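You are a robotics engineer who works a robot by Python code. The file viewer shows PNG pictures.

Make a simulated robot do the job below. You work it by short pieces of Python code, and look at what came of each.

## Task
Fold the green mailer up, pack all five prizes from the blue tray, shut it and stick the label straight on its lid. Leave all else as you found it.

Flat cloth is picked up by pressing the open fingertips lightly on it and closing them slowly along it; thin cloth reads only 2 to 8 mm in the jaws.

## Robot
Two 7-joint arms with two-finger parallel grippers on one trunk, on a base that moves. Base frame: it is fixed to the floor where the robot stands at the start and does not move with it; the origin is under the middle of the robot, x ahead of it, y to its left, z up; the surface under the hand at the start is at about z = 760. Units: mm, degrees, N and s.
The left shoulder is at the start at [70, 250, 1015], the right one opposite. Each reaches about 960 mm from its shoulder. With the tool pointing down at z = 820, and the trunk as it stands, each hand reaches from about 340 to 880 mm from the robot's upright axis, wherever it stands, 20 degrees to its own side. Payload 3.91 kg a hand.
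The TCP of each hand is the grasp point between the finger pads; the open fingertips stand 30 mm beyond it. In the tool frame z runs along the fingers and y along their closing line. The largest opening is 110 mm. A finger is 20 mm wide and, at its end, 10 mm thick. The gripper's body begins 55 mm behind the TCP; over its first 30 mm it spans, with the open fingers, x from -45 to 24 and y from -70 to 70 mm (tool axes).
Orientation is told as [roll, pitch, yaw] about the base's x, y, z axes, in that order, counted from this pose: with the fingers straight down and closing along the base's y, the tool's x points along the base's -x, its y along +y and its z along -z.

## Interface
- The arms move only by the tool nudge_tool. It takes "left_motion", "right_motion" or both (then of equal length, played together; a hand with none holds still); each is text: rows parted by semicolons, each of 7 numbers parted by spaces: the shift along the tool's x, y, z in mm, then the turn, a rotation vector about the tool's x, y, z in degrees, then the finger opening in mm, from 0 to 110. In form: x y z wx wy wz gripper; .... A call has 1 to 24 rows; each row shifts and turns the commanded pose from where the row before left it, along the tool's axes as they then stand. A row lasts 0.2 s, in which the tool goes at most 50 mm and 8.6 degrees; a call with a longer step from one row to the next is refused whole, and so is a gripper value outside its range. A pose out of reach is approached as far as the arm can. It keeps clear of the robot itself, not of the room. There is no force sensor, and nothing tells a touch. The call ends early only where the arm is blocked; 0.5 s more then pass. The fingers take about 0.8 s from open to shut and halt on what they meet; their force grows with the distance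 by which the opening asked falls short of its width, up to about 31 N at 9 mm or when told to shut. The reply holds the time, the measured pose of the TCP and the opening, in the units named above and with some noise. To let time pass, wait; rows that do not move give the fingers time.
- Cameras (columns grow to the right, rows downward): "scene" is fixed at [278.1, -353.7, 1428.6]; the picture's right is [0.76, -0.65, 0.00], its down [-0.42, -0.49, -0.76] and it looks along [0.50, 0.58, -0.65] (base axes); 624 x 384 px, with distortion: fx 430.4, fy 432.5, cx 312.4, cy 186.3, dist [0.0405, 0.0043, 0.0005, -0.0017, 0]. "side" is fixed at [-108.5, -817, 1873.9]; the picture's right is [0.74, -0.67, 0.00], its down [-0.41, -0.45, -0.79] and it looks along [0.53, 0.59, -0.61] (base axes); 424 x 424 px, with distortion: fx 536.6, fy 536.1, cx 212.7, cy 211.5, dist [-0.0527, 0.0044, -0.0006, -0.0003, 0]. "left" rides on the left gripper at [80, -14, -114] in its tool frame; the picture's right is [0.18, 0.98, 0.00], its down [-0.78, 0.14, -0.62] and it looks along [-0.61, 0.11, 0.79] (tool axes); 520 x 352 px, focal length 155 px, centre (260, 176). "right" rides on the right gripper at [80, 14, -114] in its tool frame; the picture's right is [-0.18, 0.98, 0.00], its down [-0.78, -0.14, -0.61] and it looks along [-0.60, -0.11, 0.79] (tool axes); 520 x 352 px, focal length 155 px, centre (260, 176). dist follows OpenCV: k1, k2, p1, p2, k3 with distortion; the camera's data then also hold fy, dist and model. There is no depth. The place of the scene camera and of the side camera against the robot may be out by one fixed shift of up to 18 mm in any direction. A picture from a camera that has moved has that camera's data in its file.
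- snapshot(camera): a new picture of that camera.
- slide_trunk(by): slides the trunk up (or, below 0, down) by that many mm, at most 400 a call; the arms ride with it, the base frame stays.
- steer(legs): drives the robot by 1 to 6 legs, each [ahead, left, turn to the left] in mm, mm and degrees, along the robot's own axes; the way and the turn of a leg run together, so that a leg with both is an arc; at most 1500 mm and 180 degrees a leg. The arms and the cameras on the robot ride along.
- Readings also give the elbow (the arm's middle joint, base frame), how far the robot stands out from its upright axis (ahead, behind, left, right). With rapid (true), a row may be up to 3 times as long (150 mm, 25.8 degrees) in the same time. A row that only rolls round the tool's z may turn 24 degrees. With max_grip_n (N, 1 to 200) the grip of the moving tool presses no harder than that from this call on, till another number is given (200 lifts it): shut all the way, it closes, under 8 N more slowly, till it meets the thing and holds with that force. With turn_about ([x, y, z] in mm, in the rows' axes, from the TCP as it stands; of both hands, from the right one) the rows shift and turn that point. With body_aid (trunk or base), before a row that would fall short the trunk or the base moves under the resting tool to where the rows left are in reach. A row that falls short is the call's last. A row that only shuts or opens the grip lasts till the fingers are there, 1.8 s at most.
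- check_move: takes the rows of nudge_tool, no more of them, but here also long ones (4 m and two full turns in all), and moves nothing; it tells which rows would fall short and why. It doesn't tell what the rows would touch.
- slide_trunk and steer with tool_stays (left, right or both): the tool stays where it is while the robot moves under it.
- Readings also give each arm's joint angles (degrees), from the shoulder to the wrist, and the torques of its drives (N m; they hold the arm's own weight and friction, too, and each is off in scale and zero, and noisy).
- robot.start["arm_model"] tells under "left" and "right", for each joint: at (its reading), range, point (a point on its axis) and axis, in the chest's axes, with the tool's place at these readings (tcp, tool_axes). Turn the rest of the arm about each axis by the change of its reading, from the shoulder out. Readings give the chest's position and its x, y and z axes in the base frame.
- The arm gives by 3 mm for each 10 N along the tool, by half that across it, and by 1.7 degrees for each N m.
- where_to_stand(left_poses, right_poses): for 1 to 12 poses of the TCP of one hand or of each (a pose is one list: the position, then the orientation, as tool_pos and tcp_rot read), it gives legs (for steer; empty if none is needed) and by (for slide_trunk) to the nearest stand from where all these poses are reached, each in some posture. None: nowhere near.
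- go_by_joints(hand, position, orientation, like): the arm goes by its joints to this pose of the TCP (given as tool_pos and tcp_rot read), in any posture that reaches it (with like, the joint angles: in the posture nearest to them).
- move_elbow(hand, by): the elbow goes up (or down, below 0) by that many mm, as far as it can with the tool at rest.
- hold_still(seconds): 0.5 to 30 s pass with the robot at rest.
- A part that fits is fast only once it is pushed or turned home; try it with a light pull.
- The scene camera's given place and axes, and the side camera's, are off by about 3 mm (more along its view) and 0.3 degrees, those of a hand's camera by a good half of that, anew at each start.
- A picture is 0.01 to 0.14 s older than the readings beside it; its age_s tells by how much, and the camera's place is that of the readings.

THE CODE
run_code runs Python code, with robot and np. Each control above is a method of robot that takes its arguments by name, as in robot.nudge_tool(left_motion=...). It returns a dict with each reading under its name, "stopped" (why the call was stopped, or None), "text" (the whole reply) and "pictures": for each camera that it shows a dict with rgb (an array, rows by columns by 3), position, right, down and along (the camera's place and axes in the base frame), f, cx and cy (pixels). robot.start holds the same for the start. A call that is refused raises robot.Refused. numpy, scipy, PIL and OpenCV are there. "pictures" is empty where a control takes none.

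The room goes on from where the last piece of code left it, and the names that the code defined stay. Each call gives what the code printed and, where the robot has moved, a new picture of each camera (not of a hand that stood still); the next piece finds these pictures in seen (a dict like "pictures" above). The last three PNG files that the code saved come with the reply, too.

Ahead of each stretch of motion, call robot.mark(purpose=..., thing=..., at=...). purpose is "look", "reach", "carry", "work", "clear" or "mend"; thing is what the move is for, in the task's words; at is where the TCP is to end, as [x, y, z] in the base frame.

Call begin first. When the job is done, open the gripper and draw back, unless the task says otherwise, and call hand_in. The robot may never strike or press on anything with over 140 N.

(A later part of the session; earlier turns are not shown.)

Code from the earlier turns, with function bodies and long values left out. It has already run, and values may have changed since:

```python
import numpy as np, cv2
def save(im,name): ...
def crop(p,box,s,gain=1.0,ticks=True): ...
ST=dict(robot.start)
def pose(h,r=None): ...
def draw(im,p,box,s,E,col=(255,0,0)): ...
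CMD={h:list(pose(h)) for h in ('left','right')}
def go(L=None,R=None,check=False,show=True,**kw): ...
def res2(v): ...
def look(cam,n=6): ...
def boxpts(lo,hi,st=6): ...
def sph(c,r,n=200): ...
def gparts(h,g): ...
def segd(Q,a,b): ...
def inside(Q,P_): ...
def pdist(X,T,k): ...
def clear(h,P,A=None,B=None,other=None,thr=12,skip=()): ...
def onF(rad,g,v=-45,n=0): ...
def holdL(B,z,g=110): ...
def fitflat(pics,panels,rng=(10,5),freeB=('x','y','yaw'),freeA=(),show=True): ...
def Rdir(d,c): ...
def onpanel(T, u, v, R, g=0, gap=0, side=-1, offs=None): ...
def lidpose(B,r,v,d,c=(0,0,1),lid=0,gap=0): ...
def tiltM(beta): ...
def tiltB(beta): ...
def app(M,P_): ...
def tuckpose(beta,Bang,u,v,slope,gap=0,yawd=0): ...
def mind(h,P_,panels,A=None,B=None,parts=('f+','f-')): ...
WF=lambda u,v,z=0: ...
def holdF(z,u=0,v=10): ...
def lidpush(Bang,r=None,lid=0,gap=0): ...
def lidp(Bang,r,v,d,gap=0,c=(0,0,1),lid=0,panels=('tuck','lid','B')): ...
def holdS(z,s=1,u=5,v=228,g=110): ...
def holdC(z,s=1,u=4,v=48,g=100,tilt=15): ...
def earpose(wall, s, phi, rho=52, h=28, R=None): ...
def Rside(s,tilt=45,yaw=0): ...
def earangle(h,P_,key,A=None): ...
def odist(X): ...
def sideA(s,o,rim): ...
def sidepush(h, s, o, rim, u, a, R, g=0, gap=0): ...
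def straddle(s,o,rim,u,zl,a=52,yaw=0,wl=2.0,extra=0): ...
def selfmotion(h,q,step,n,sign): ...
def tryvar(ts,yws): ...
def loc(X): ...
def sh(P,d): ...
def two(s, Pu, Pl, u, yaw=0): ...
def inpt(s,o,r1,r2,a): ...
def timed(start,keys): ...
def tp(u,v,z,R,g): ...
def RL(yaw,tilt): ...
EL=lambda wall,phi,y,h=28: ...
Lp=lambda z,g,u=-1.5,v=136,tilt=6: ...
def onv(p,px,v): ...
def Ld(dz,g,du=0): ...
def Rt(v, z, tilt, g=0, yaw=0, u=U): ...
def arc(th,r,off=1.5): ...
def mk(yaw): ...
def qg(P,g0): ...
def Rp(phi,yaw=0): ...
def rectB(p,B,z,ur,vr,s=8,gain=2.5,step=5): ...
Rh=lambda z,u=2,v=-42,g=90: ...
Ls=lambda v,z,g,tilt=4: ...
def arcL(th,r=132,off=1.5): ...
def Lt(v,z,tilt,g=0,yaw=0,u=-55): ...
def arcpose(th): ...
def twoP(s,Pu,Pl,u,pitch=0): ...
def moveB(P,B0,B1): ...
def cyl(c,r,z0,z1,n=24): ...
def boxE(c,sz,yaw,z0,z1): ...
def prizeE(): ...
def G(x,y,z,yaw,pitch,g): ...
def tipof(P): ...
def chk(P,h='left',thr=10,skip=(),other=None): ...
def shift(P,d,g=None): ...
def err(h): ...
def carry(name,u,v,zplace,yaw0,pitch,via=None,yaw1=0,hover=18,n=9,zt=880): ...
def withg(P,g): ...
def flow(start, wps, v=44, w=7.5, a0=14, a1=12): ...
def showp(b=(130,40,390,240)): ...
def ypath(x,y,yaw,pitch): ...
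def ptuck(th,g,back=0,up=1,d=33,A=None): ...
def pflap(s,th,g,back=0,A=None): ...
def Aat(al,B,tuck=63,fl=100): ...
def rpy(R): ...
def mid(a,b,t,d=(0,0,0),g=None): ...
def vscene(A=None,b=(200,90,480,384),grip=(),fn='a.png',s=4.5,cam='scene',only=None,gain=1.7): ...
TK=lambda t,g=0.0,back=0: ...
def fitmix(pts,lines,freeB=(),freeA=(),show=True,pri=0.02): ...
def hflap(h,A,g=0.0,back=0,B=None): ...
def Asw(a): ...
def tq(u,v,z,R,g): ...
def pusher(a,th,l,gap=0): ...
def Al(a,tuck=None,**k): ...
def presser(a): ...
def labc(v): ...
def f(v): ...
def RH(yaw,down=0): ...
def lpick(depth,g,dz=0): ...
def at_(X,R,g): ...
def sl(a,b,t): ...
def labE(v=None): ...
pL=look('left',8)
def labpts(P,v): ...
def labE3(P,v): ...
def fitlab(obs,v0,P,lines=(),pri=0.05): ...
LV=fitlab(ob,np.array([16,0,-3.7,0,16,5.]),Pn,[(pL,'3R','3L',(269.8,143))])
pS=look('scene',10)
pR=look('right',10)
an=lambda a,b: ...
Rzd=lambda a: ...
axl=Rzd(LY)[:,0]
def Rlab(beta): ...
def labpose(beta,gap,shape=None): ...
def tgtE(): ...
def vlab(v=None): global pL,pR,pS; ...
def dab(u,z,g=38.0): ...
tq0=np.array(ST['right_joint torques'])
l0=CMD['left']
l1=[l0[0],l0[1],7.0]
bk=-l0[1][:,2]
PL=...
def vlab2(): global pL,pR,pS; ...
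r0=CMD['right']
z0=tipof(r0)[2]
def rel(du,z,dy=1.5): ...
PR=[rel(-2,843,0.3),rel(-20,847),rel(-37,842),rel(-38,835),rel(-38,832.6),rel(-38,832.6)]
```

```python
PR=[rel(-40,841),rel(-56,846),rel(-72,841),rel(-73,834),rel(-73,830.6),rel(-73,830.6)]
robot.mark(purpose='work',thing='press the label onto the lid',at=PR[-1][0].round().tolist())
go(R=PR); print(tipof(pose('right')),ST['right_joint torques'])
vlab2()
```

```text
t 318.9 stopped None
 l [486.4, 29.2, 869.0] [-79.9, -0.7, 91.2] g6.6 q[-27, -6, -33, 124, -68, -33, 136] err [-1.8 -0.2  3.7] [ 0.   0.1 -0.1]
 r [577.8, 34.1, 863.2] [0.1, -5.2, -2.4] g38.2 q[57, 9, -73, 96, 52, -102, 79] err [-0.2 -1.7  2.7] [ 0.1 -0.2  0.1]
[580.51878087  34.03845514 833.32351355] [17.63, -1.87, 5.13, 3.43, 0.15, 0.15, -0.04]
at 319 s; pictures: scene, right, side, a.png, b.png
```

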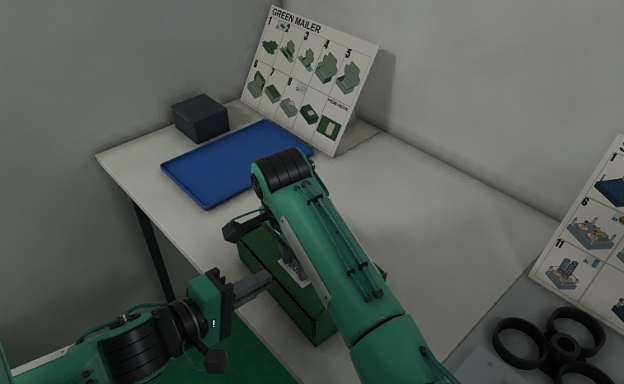

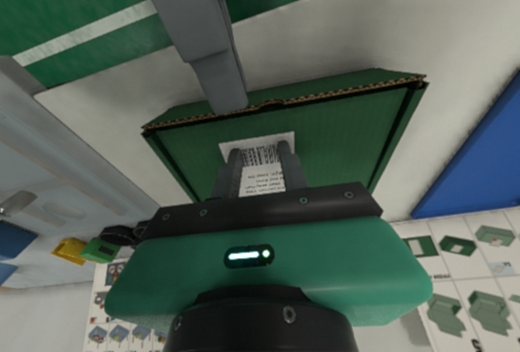

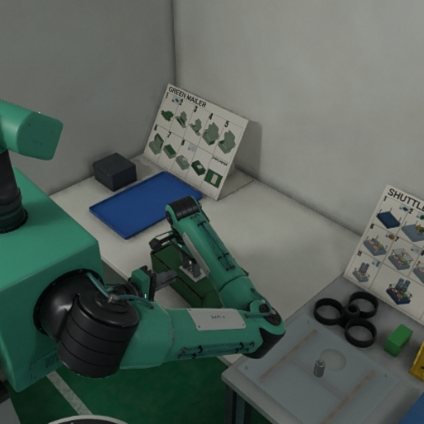

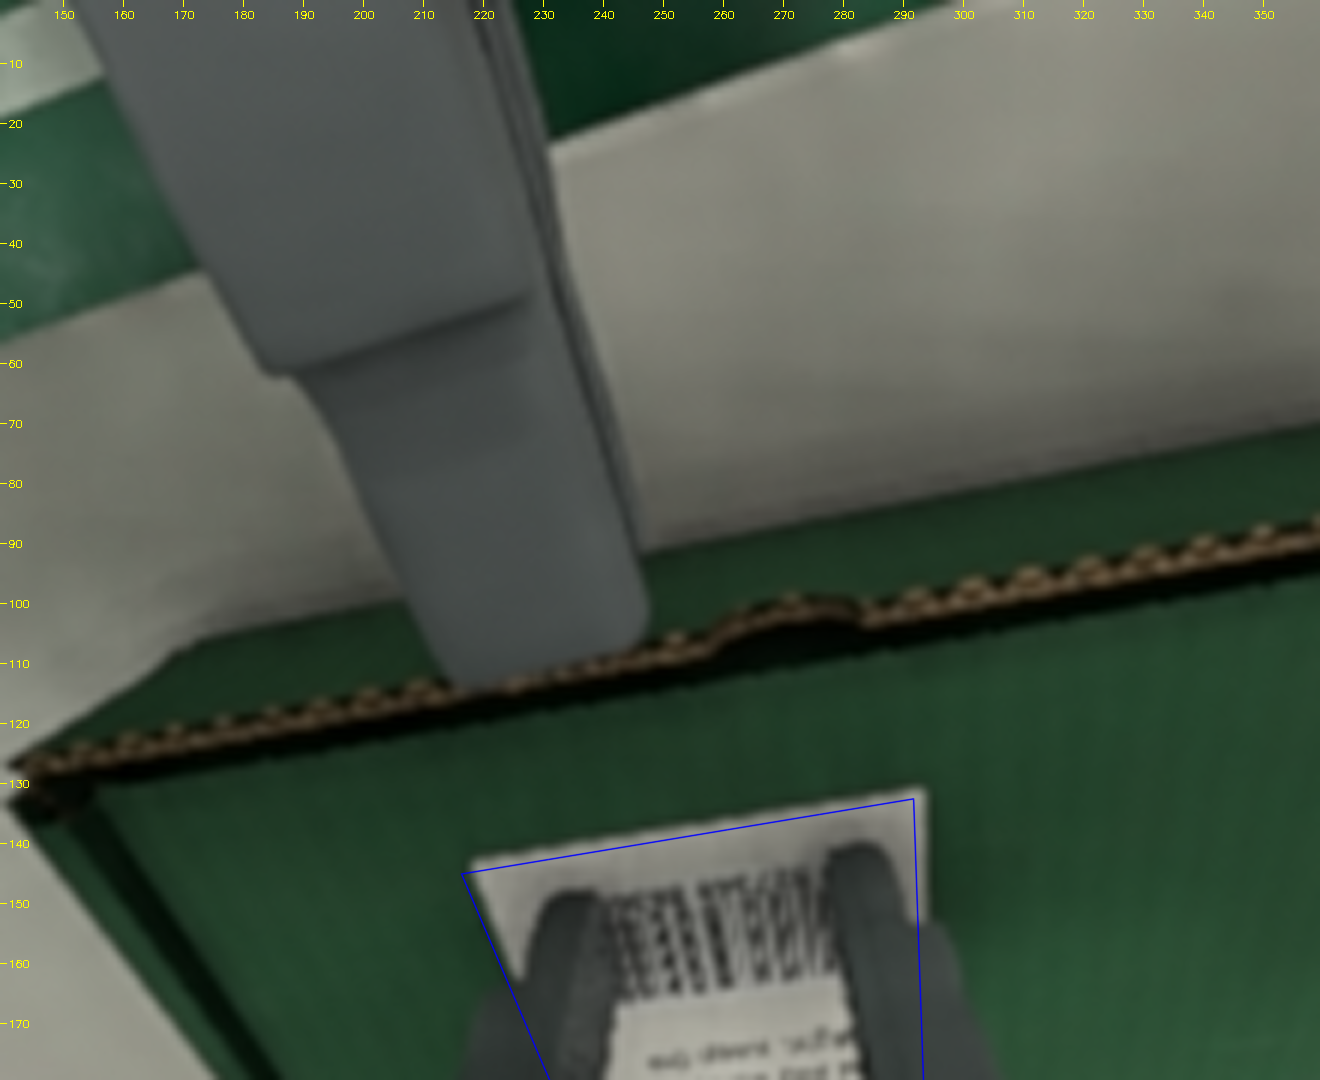

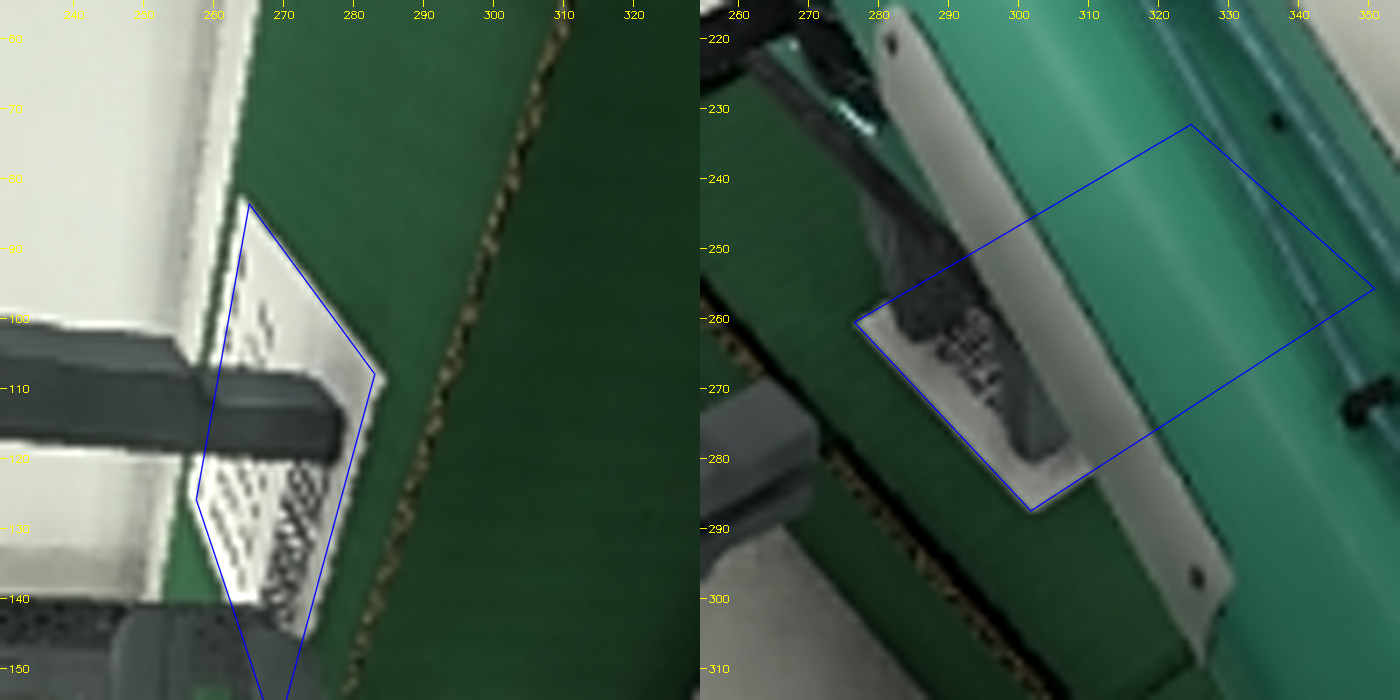

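```python
r0=CMD['right']
PR=[shift(r0,(0,0,8)),shift(r0,(2,-1,28)),shift(r0,(8,-6,52)),shift(r0,(12,-12,66))]
robot.mark(purpose='clear',thing='label on the mailer lid',at=PR[-1][0].round().tolist())
go(R=PR)
pL,pR,pS=look('left',10),look('right',10),look('scene',10)
save(crop(pR,(150,20,420,200),5.2,1.3),'a.png')
save(crop(pL,(240,20,400,220),6.5,1.7),'b.png')
```

```text
t 320.1 stopped None
 l [486.8, 29.2, 869.0] [-79.8, -0.7, 91.2] g6.6 q[-27, -6, -33, 125, -67, -34, 136] err [-1.4 -0.2  3.7] [ 0.   0.2 -0.1]
 r [589.7, 23.1, 926.4] [0.3, -5.2, -2.3] g38.0 q[67, 12, -75, 98, 63, -102, 82] err [-0.3 -0.7 -0.1] [ 0.3 -0.2  0.2]
at 320 s; pictures: scene, right, side, a.png, b.png
```

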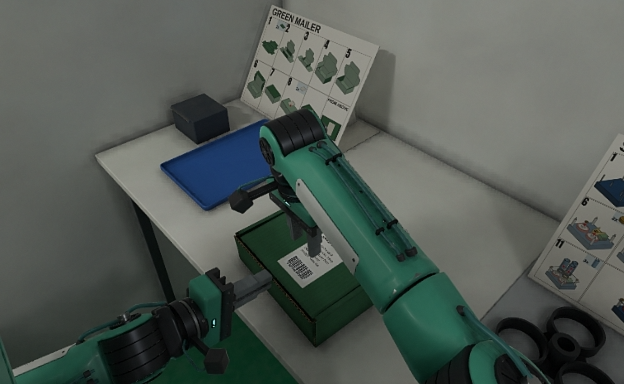

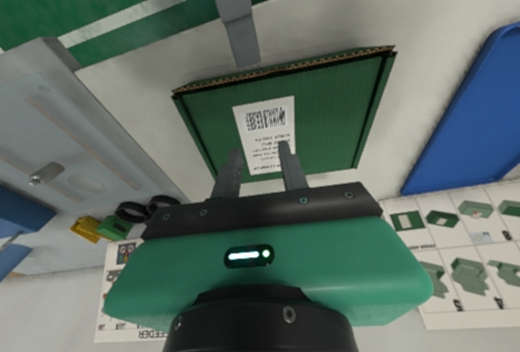

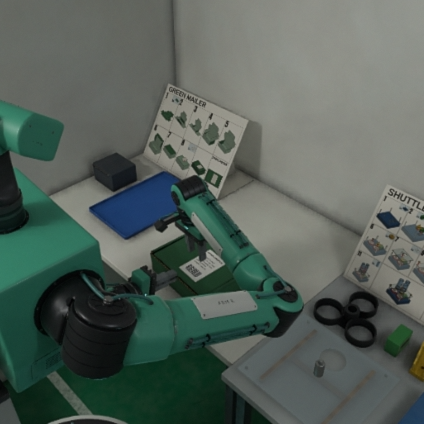

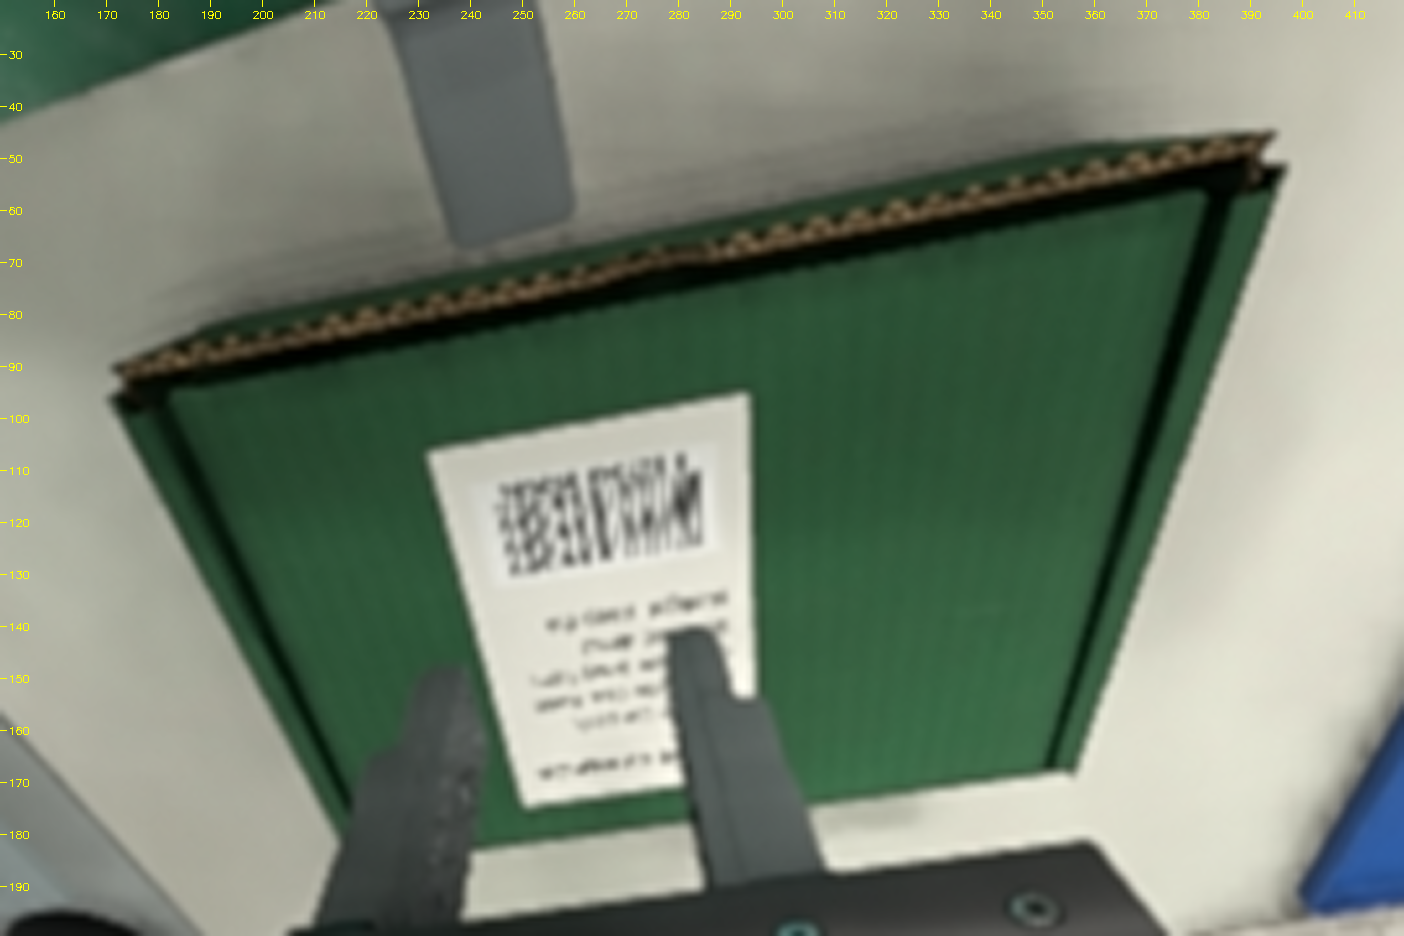

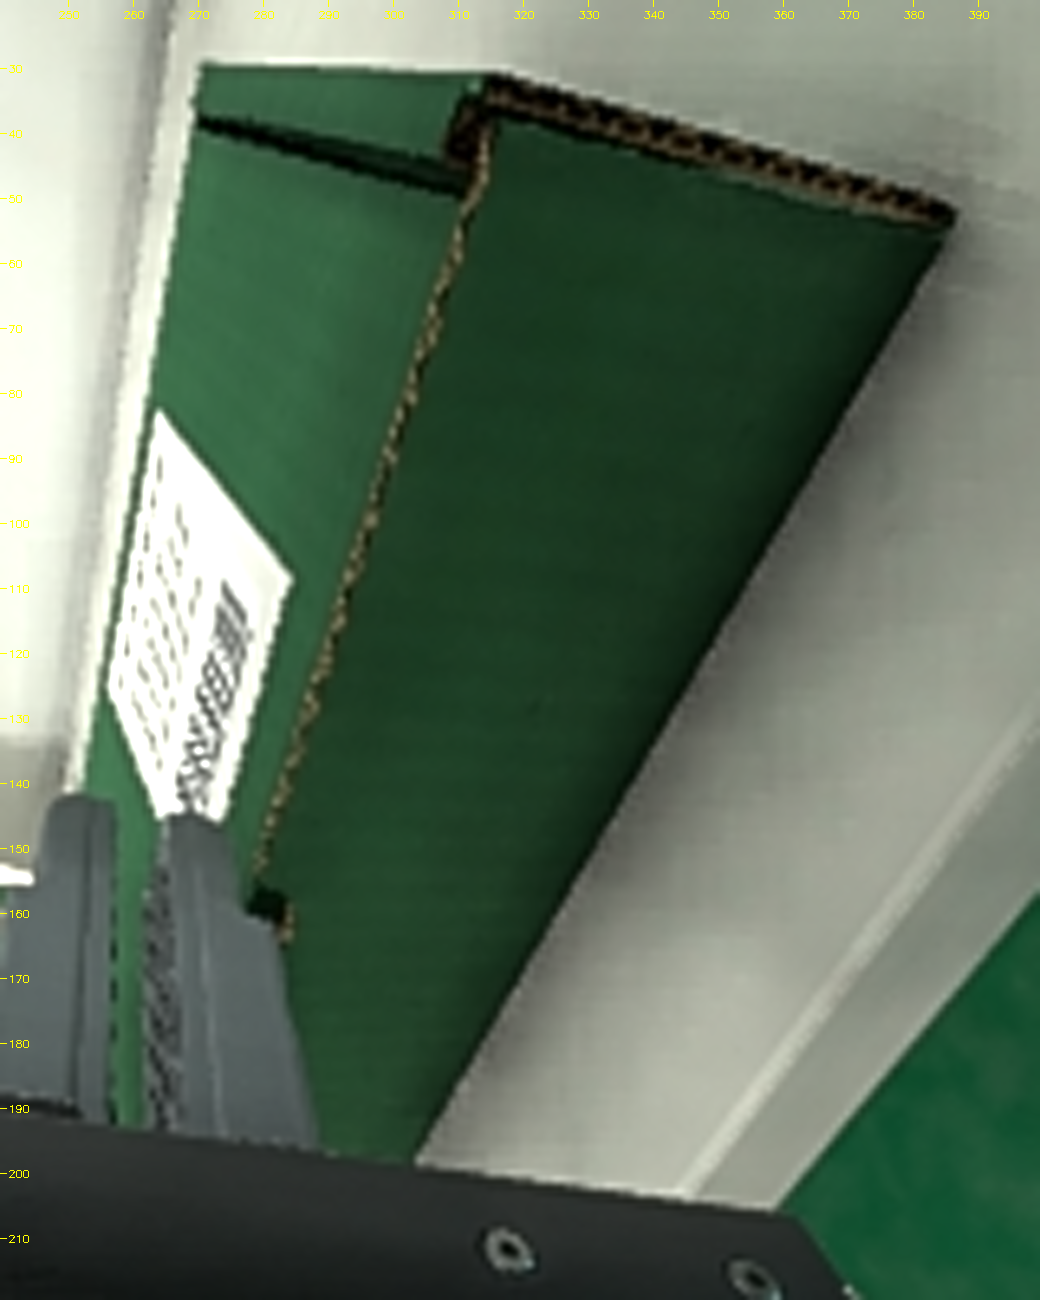

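```python
L0=CMD['left']; Rr0=CMD['right']
PL=flow(L0,[shift(L0,(-8,60,25),35), shift(L0,(-5,190,75),70)],v=40)
PR=flow(Rr0,[shift(Rr0,(-25,-70,25),55), shift(Rr0,(-70,-200,45),75)],v=40)
print(len(PL),len(PR))
go(L=PL,R=PR,check=True)
try:
    chk(PL,'left'); chk(PR,'right')
except Exception as e: print(e)
print({k:v for k,v in ST.items() if 'elbow' in k})
```

```text
8 8
8 rows: left hand would fall short: row 7, 8 (row 7: joint 4 at its end (1 is at the shoulder); short by 10.0 mm and 0.0 degrees; the last pose is in reach with the trunk moved by 50.0 mm; with body_aid the robot looks for a place from which the rows are in reach)
8 rows []
8 rows []
{'left_elbow': [-33.3, 173.0, 831.1], 'right_elbow': [493.9, -333.3, 1040.8]}
at 320 s; pictures: scene, side
```

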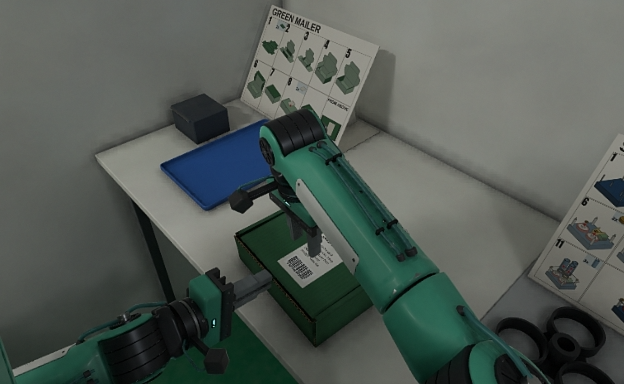

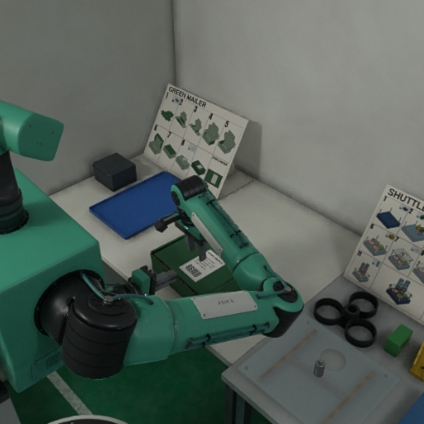

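```python
for d1,d2 in [((-8,55,20),(5,165,60)),((-5,55,20),(15,170,70)),((-8,50,15),(0,140,45))]:
    PL=flow(L0,[shift(L0,d1,35), shift(L0,d2,70)],v=36)
    print(d2,len(PL)); go(L=PL,R=PR,check=True); chk(PL,'left')
```

```text
(5, 165, 60) 7
8 rows: every row is in reach
7 rows []
(15, 170, 70) 7
8 rows: every row is in reach
7 rows []
(0, 140, 45) 6
8 rows: every row is in reach
6 rows []
at 320 s; pictures: scene, side
```

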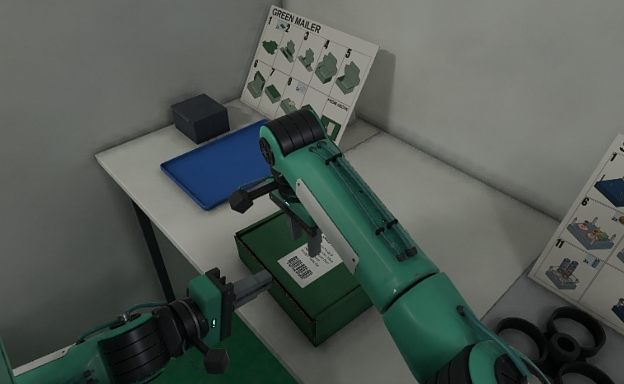

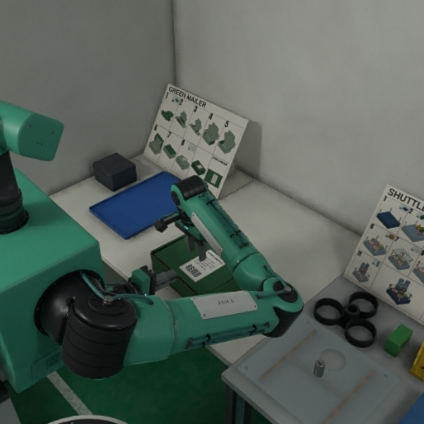

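```python
PL=flow(L0,[shift(L0,(-8,55,22),25), shift(L0,(5,165,65),70)],v=32)
print(len(PL),len(PR)); chk(PL,'left')
robot.mark(purpose='clear',thing='green mailer',at=[float(x) for x in PR[-1][0]])
r=go(L=PL,R=PR)
print(r['stopped'])
```

```text
8 8
8 rows []
t 322.4 stopped None
 l [492.8, 193.6, 934.1] [-80.0, -0.7, 91.0] g70.3 q[-24, 18, -17, 142, -34, -43, 129] err [-0.4 -0.8  3.8] [ 0.   0.  -0.3]
 r [520.8, -176.9, 971.0] [0.1, -4.9, -2.4] g75.0 q[71, 43, -75, 126, 75, -99, 82] err [ 0.8 -0.7 -0.5] [0.1 0.1 0.1]
None
at 322 s; pictures: scene, right, left, side
```

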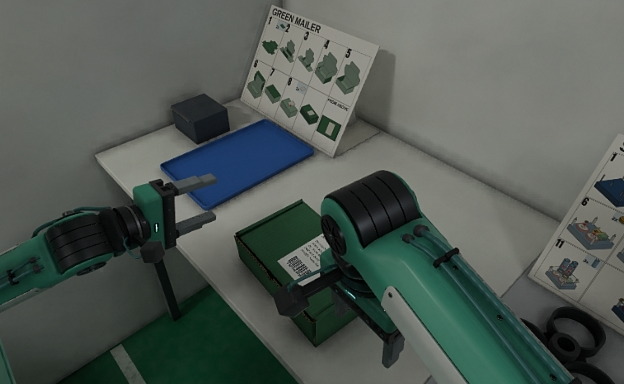

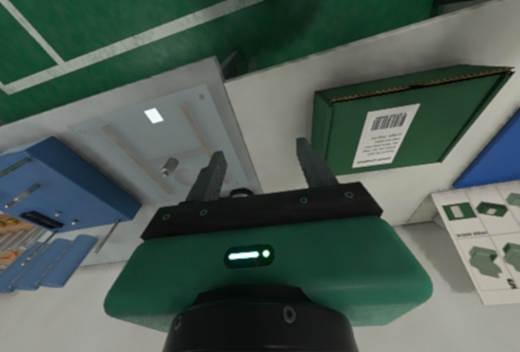

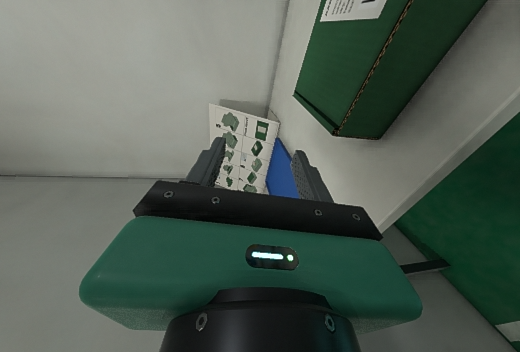

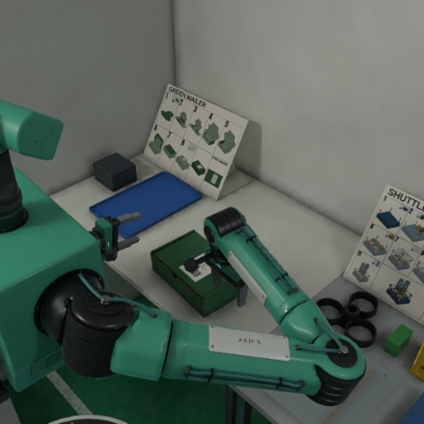

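```python
from PIL import Image
def avg(cam,n=6):
    return np.mean([robot.snapshot(camera=cam)['pictures'][cam]['rgb'].astype(float) for _ in range(n)],axis=0)
for cam,box in (('right',(295,50,520,190)),('left',(280,0,500,150)),('scene',(220,90,400,350))):
    a=avg(cam); a=np.clip(255*(a/255)**0.75,0,255).astype(np.uint8)
    im=Image.fromarray(a).crop(box); im=im.resize((im.width*4,im.height*4),Image.LANCZOS); im.save(f'/tmp/fin_{cam}.png')
```

```text
at 322 s; pictures: fin_right.png, fin_left.png, fin_scene.png
```

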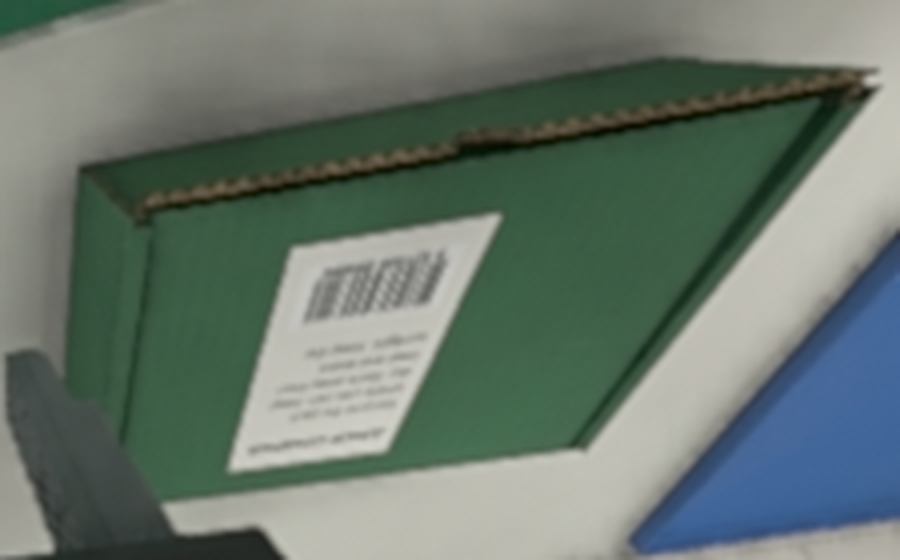

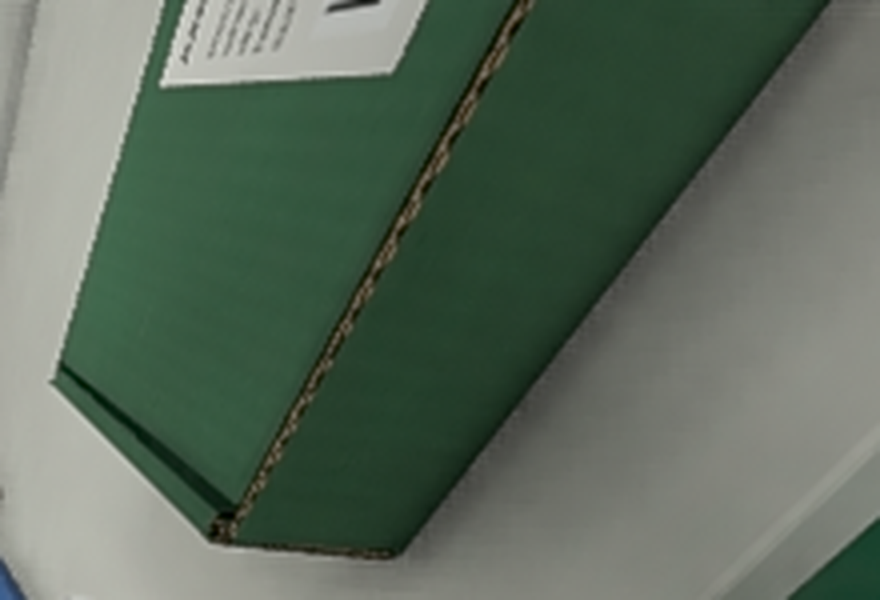

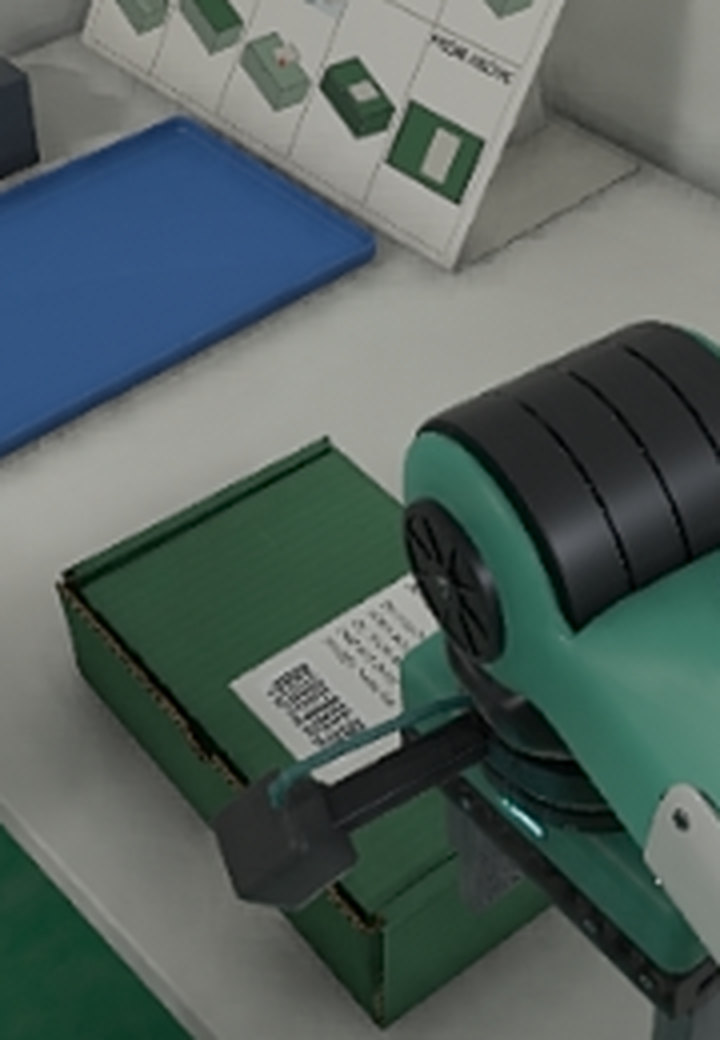

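Request:
hand_in()

```text
Handed in.
```

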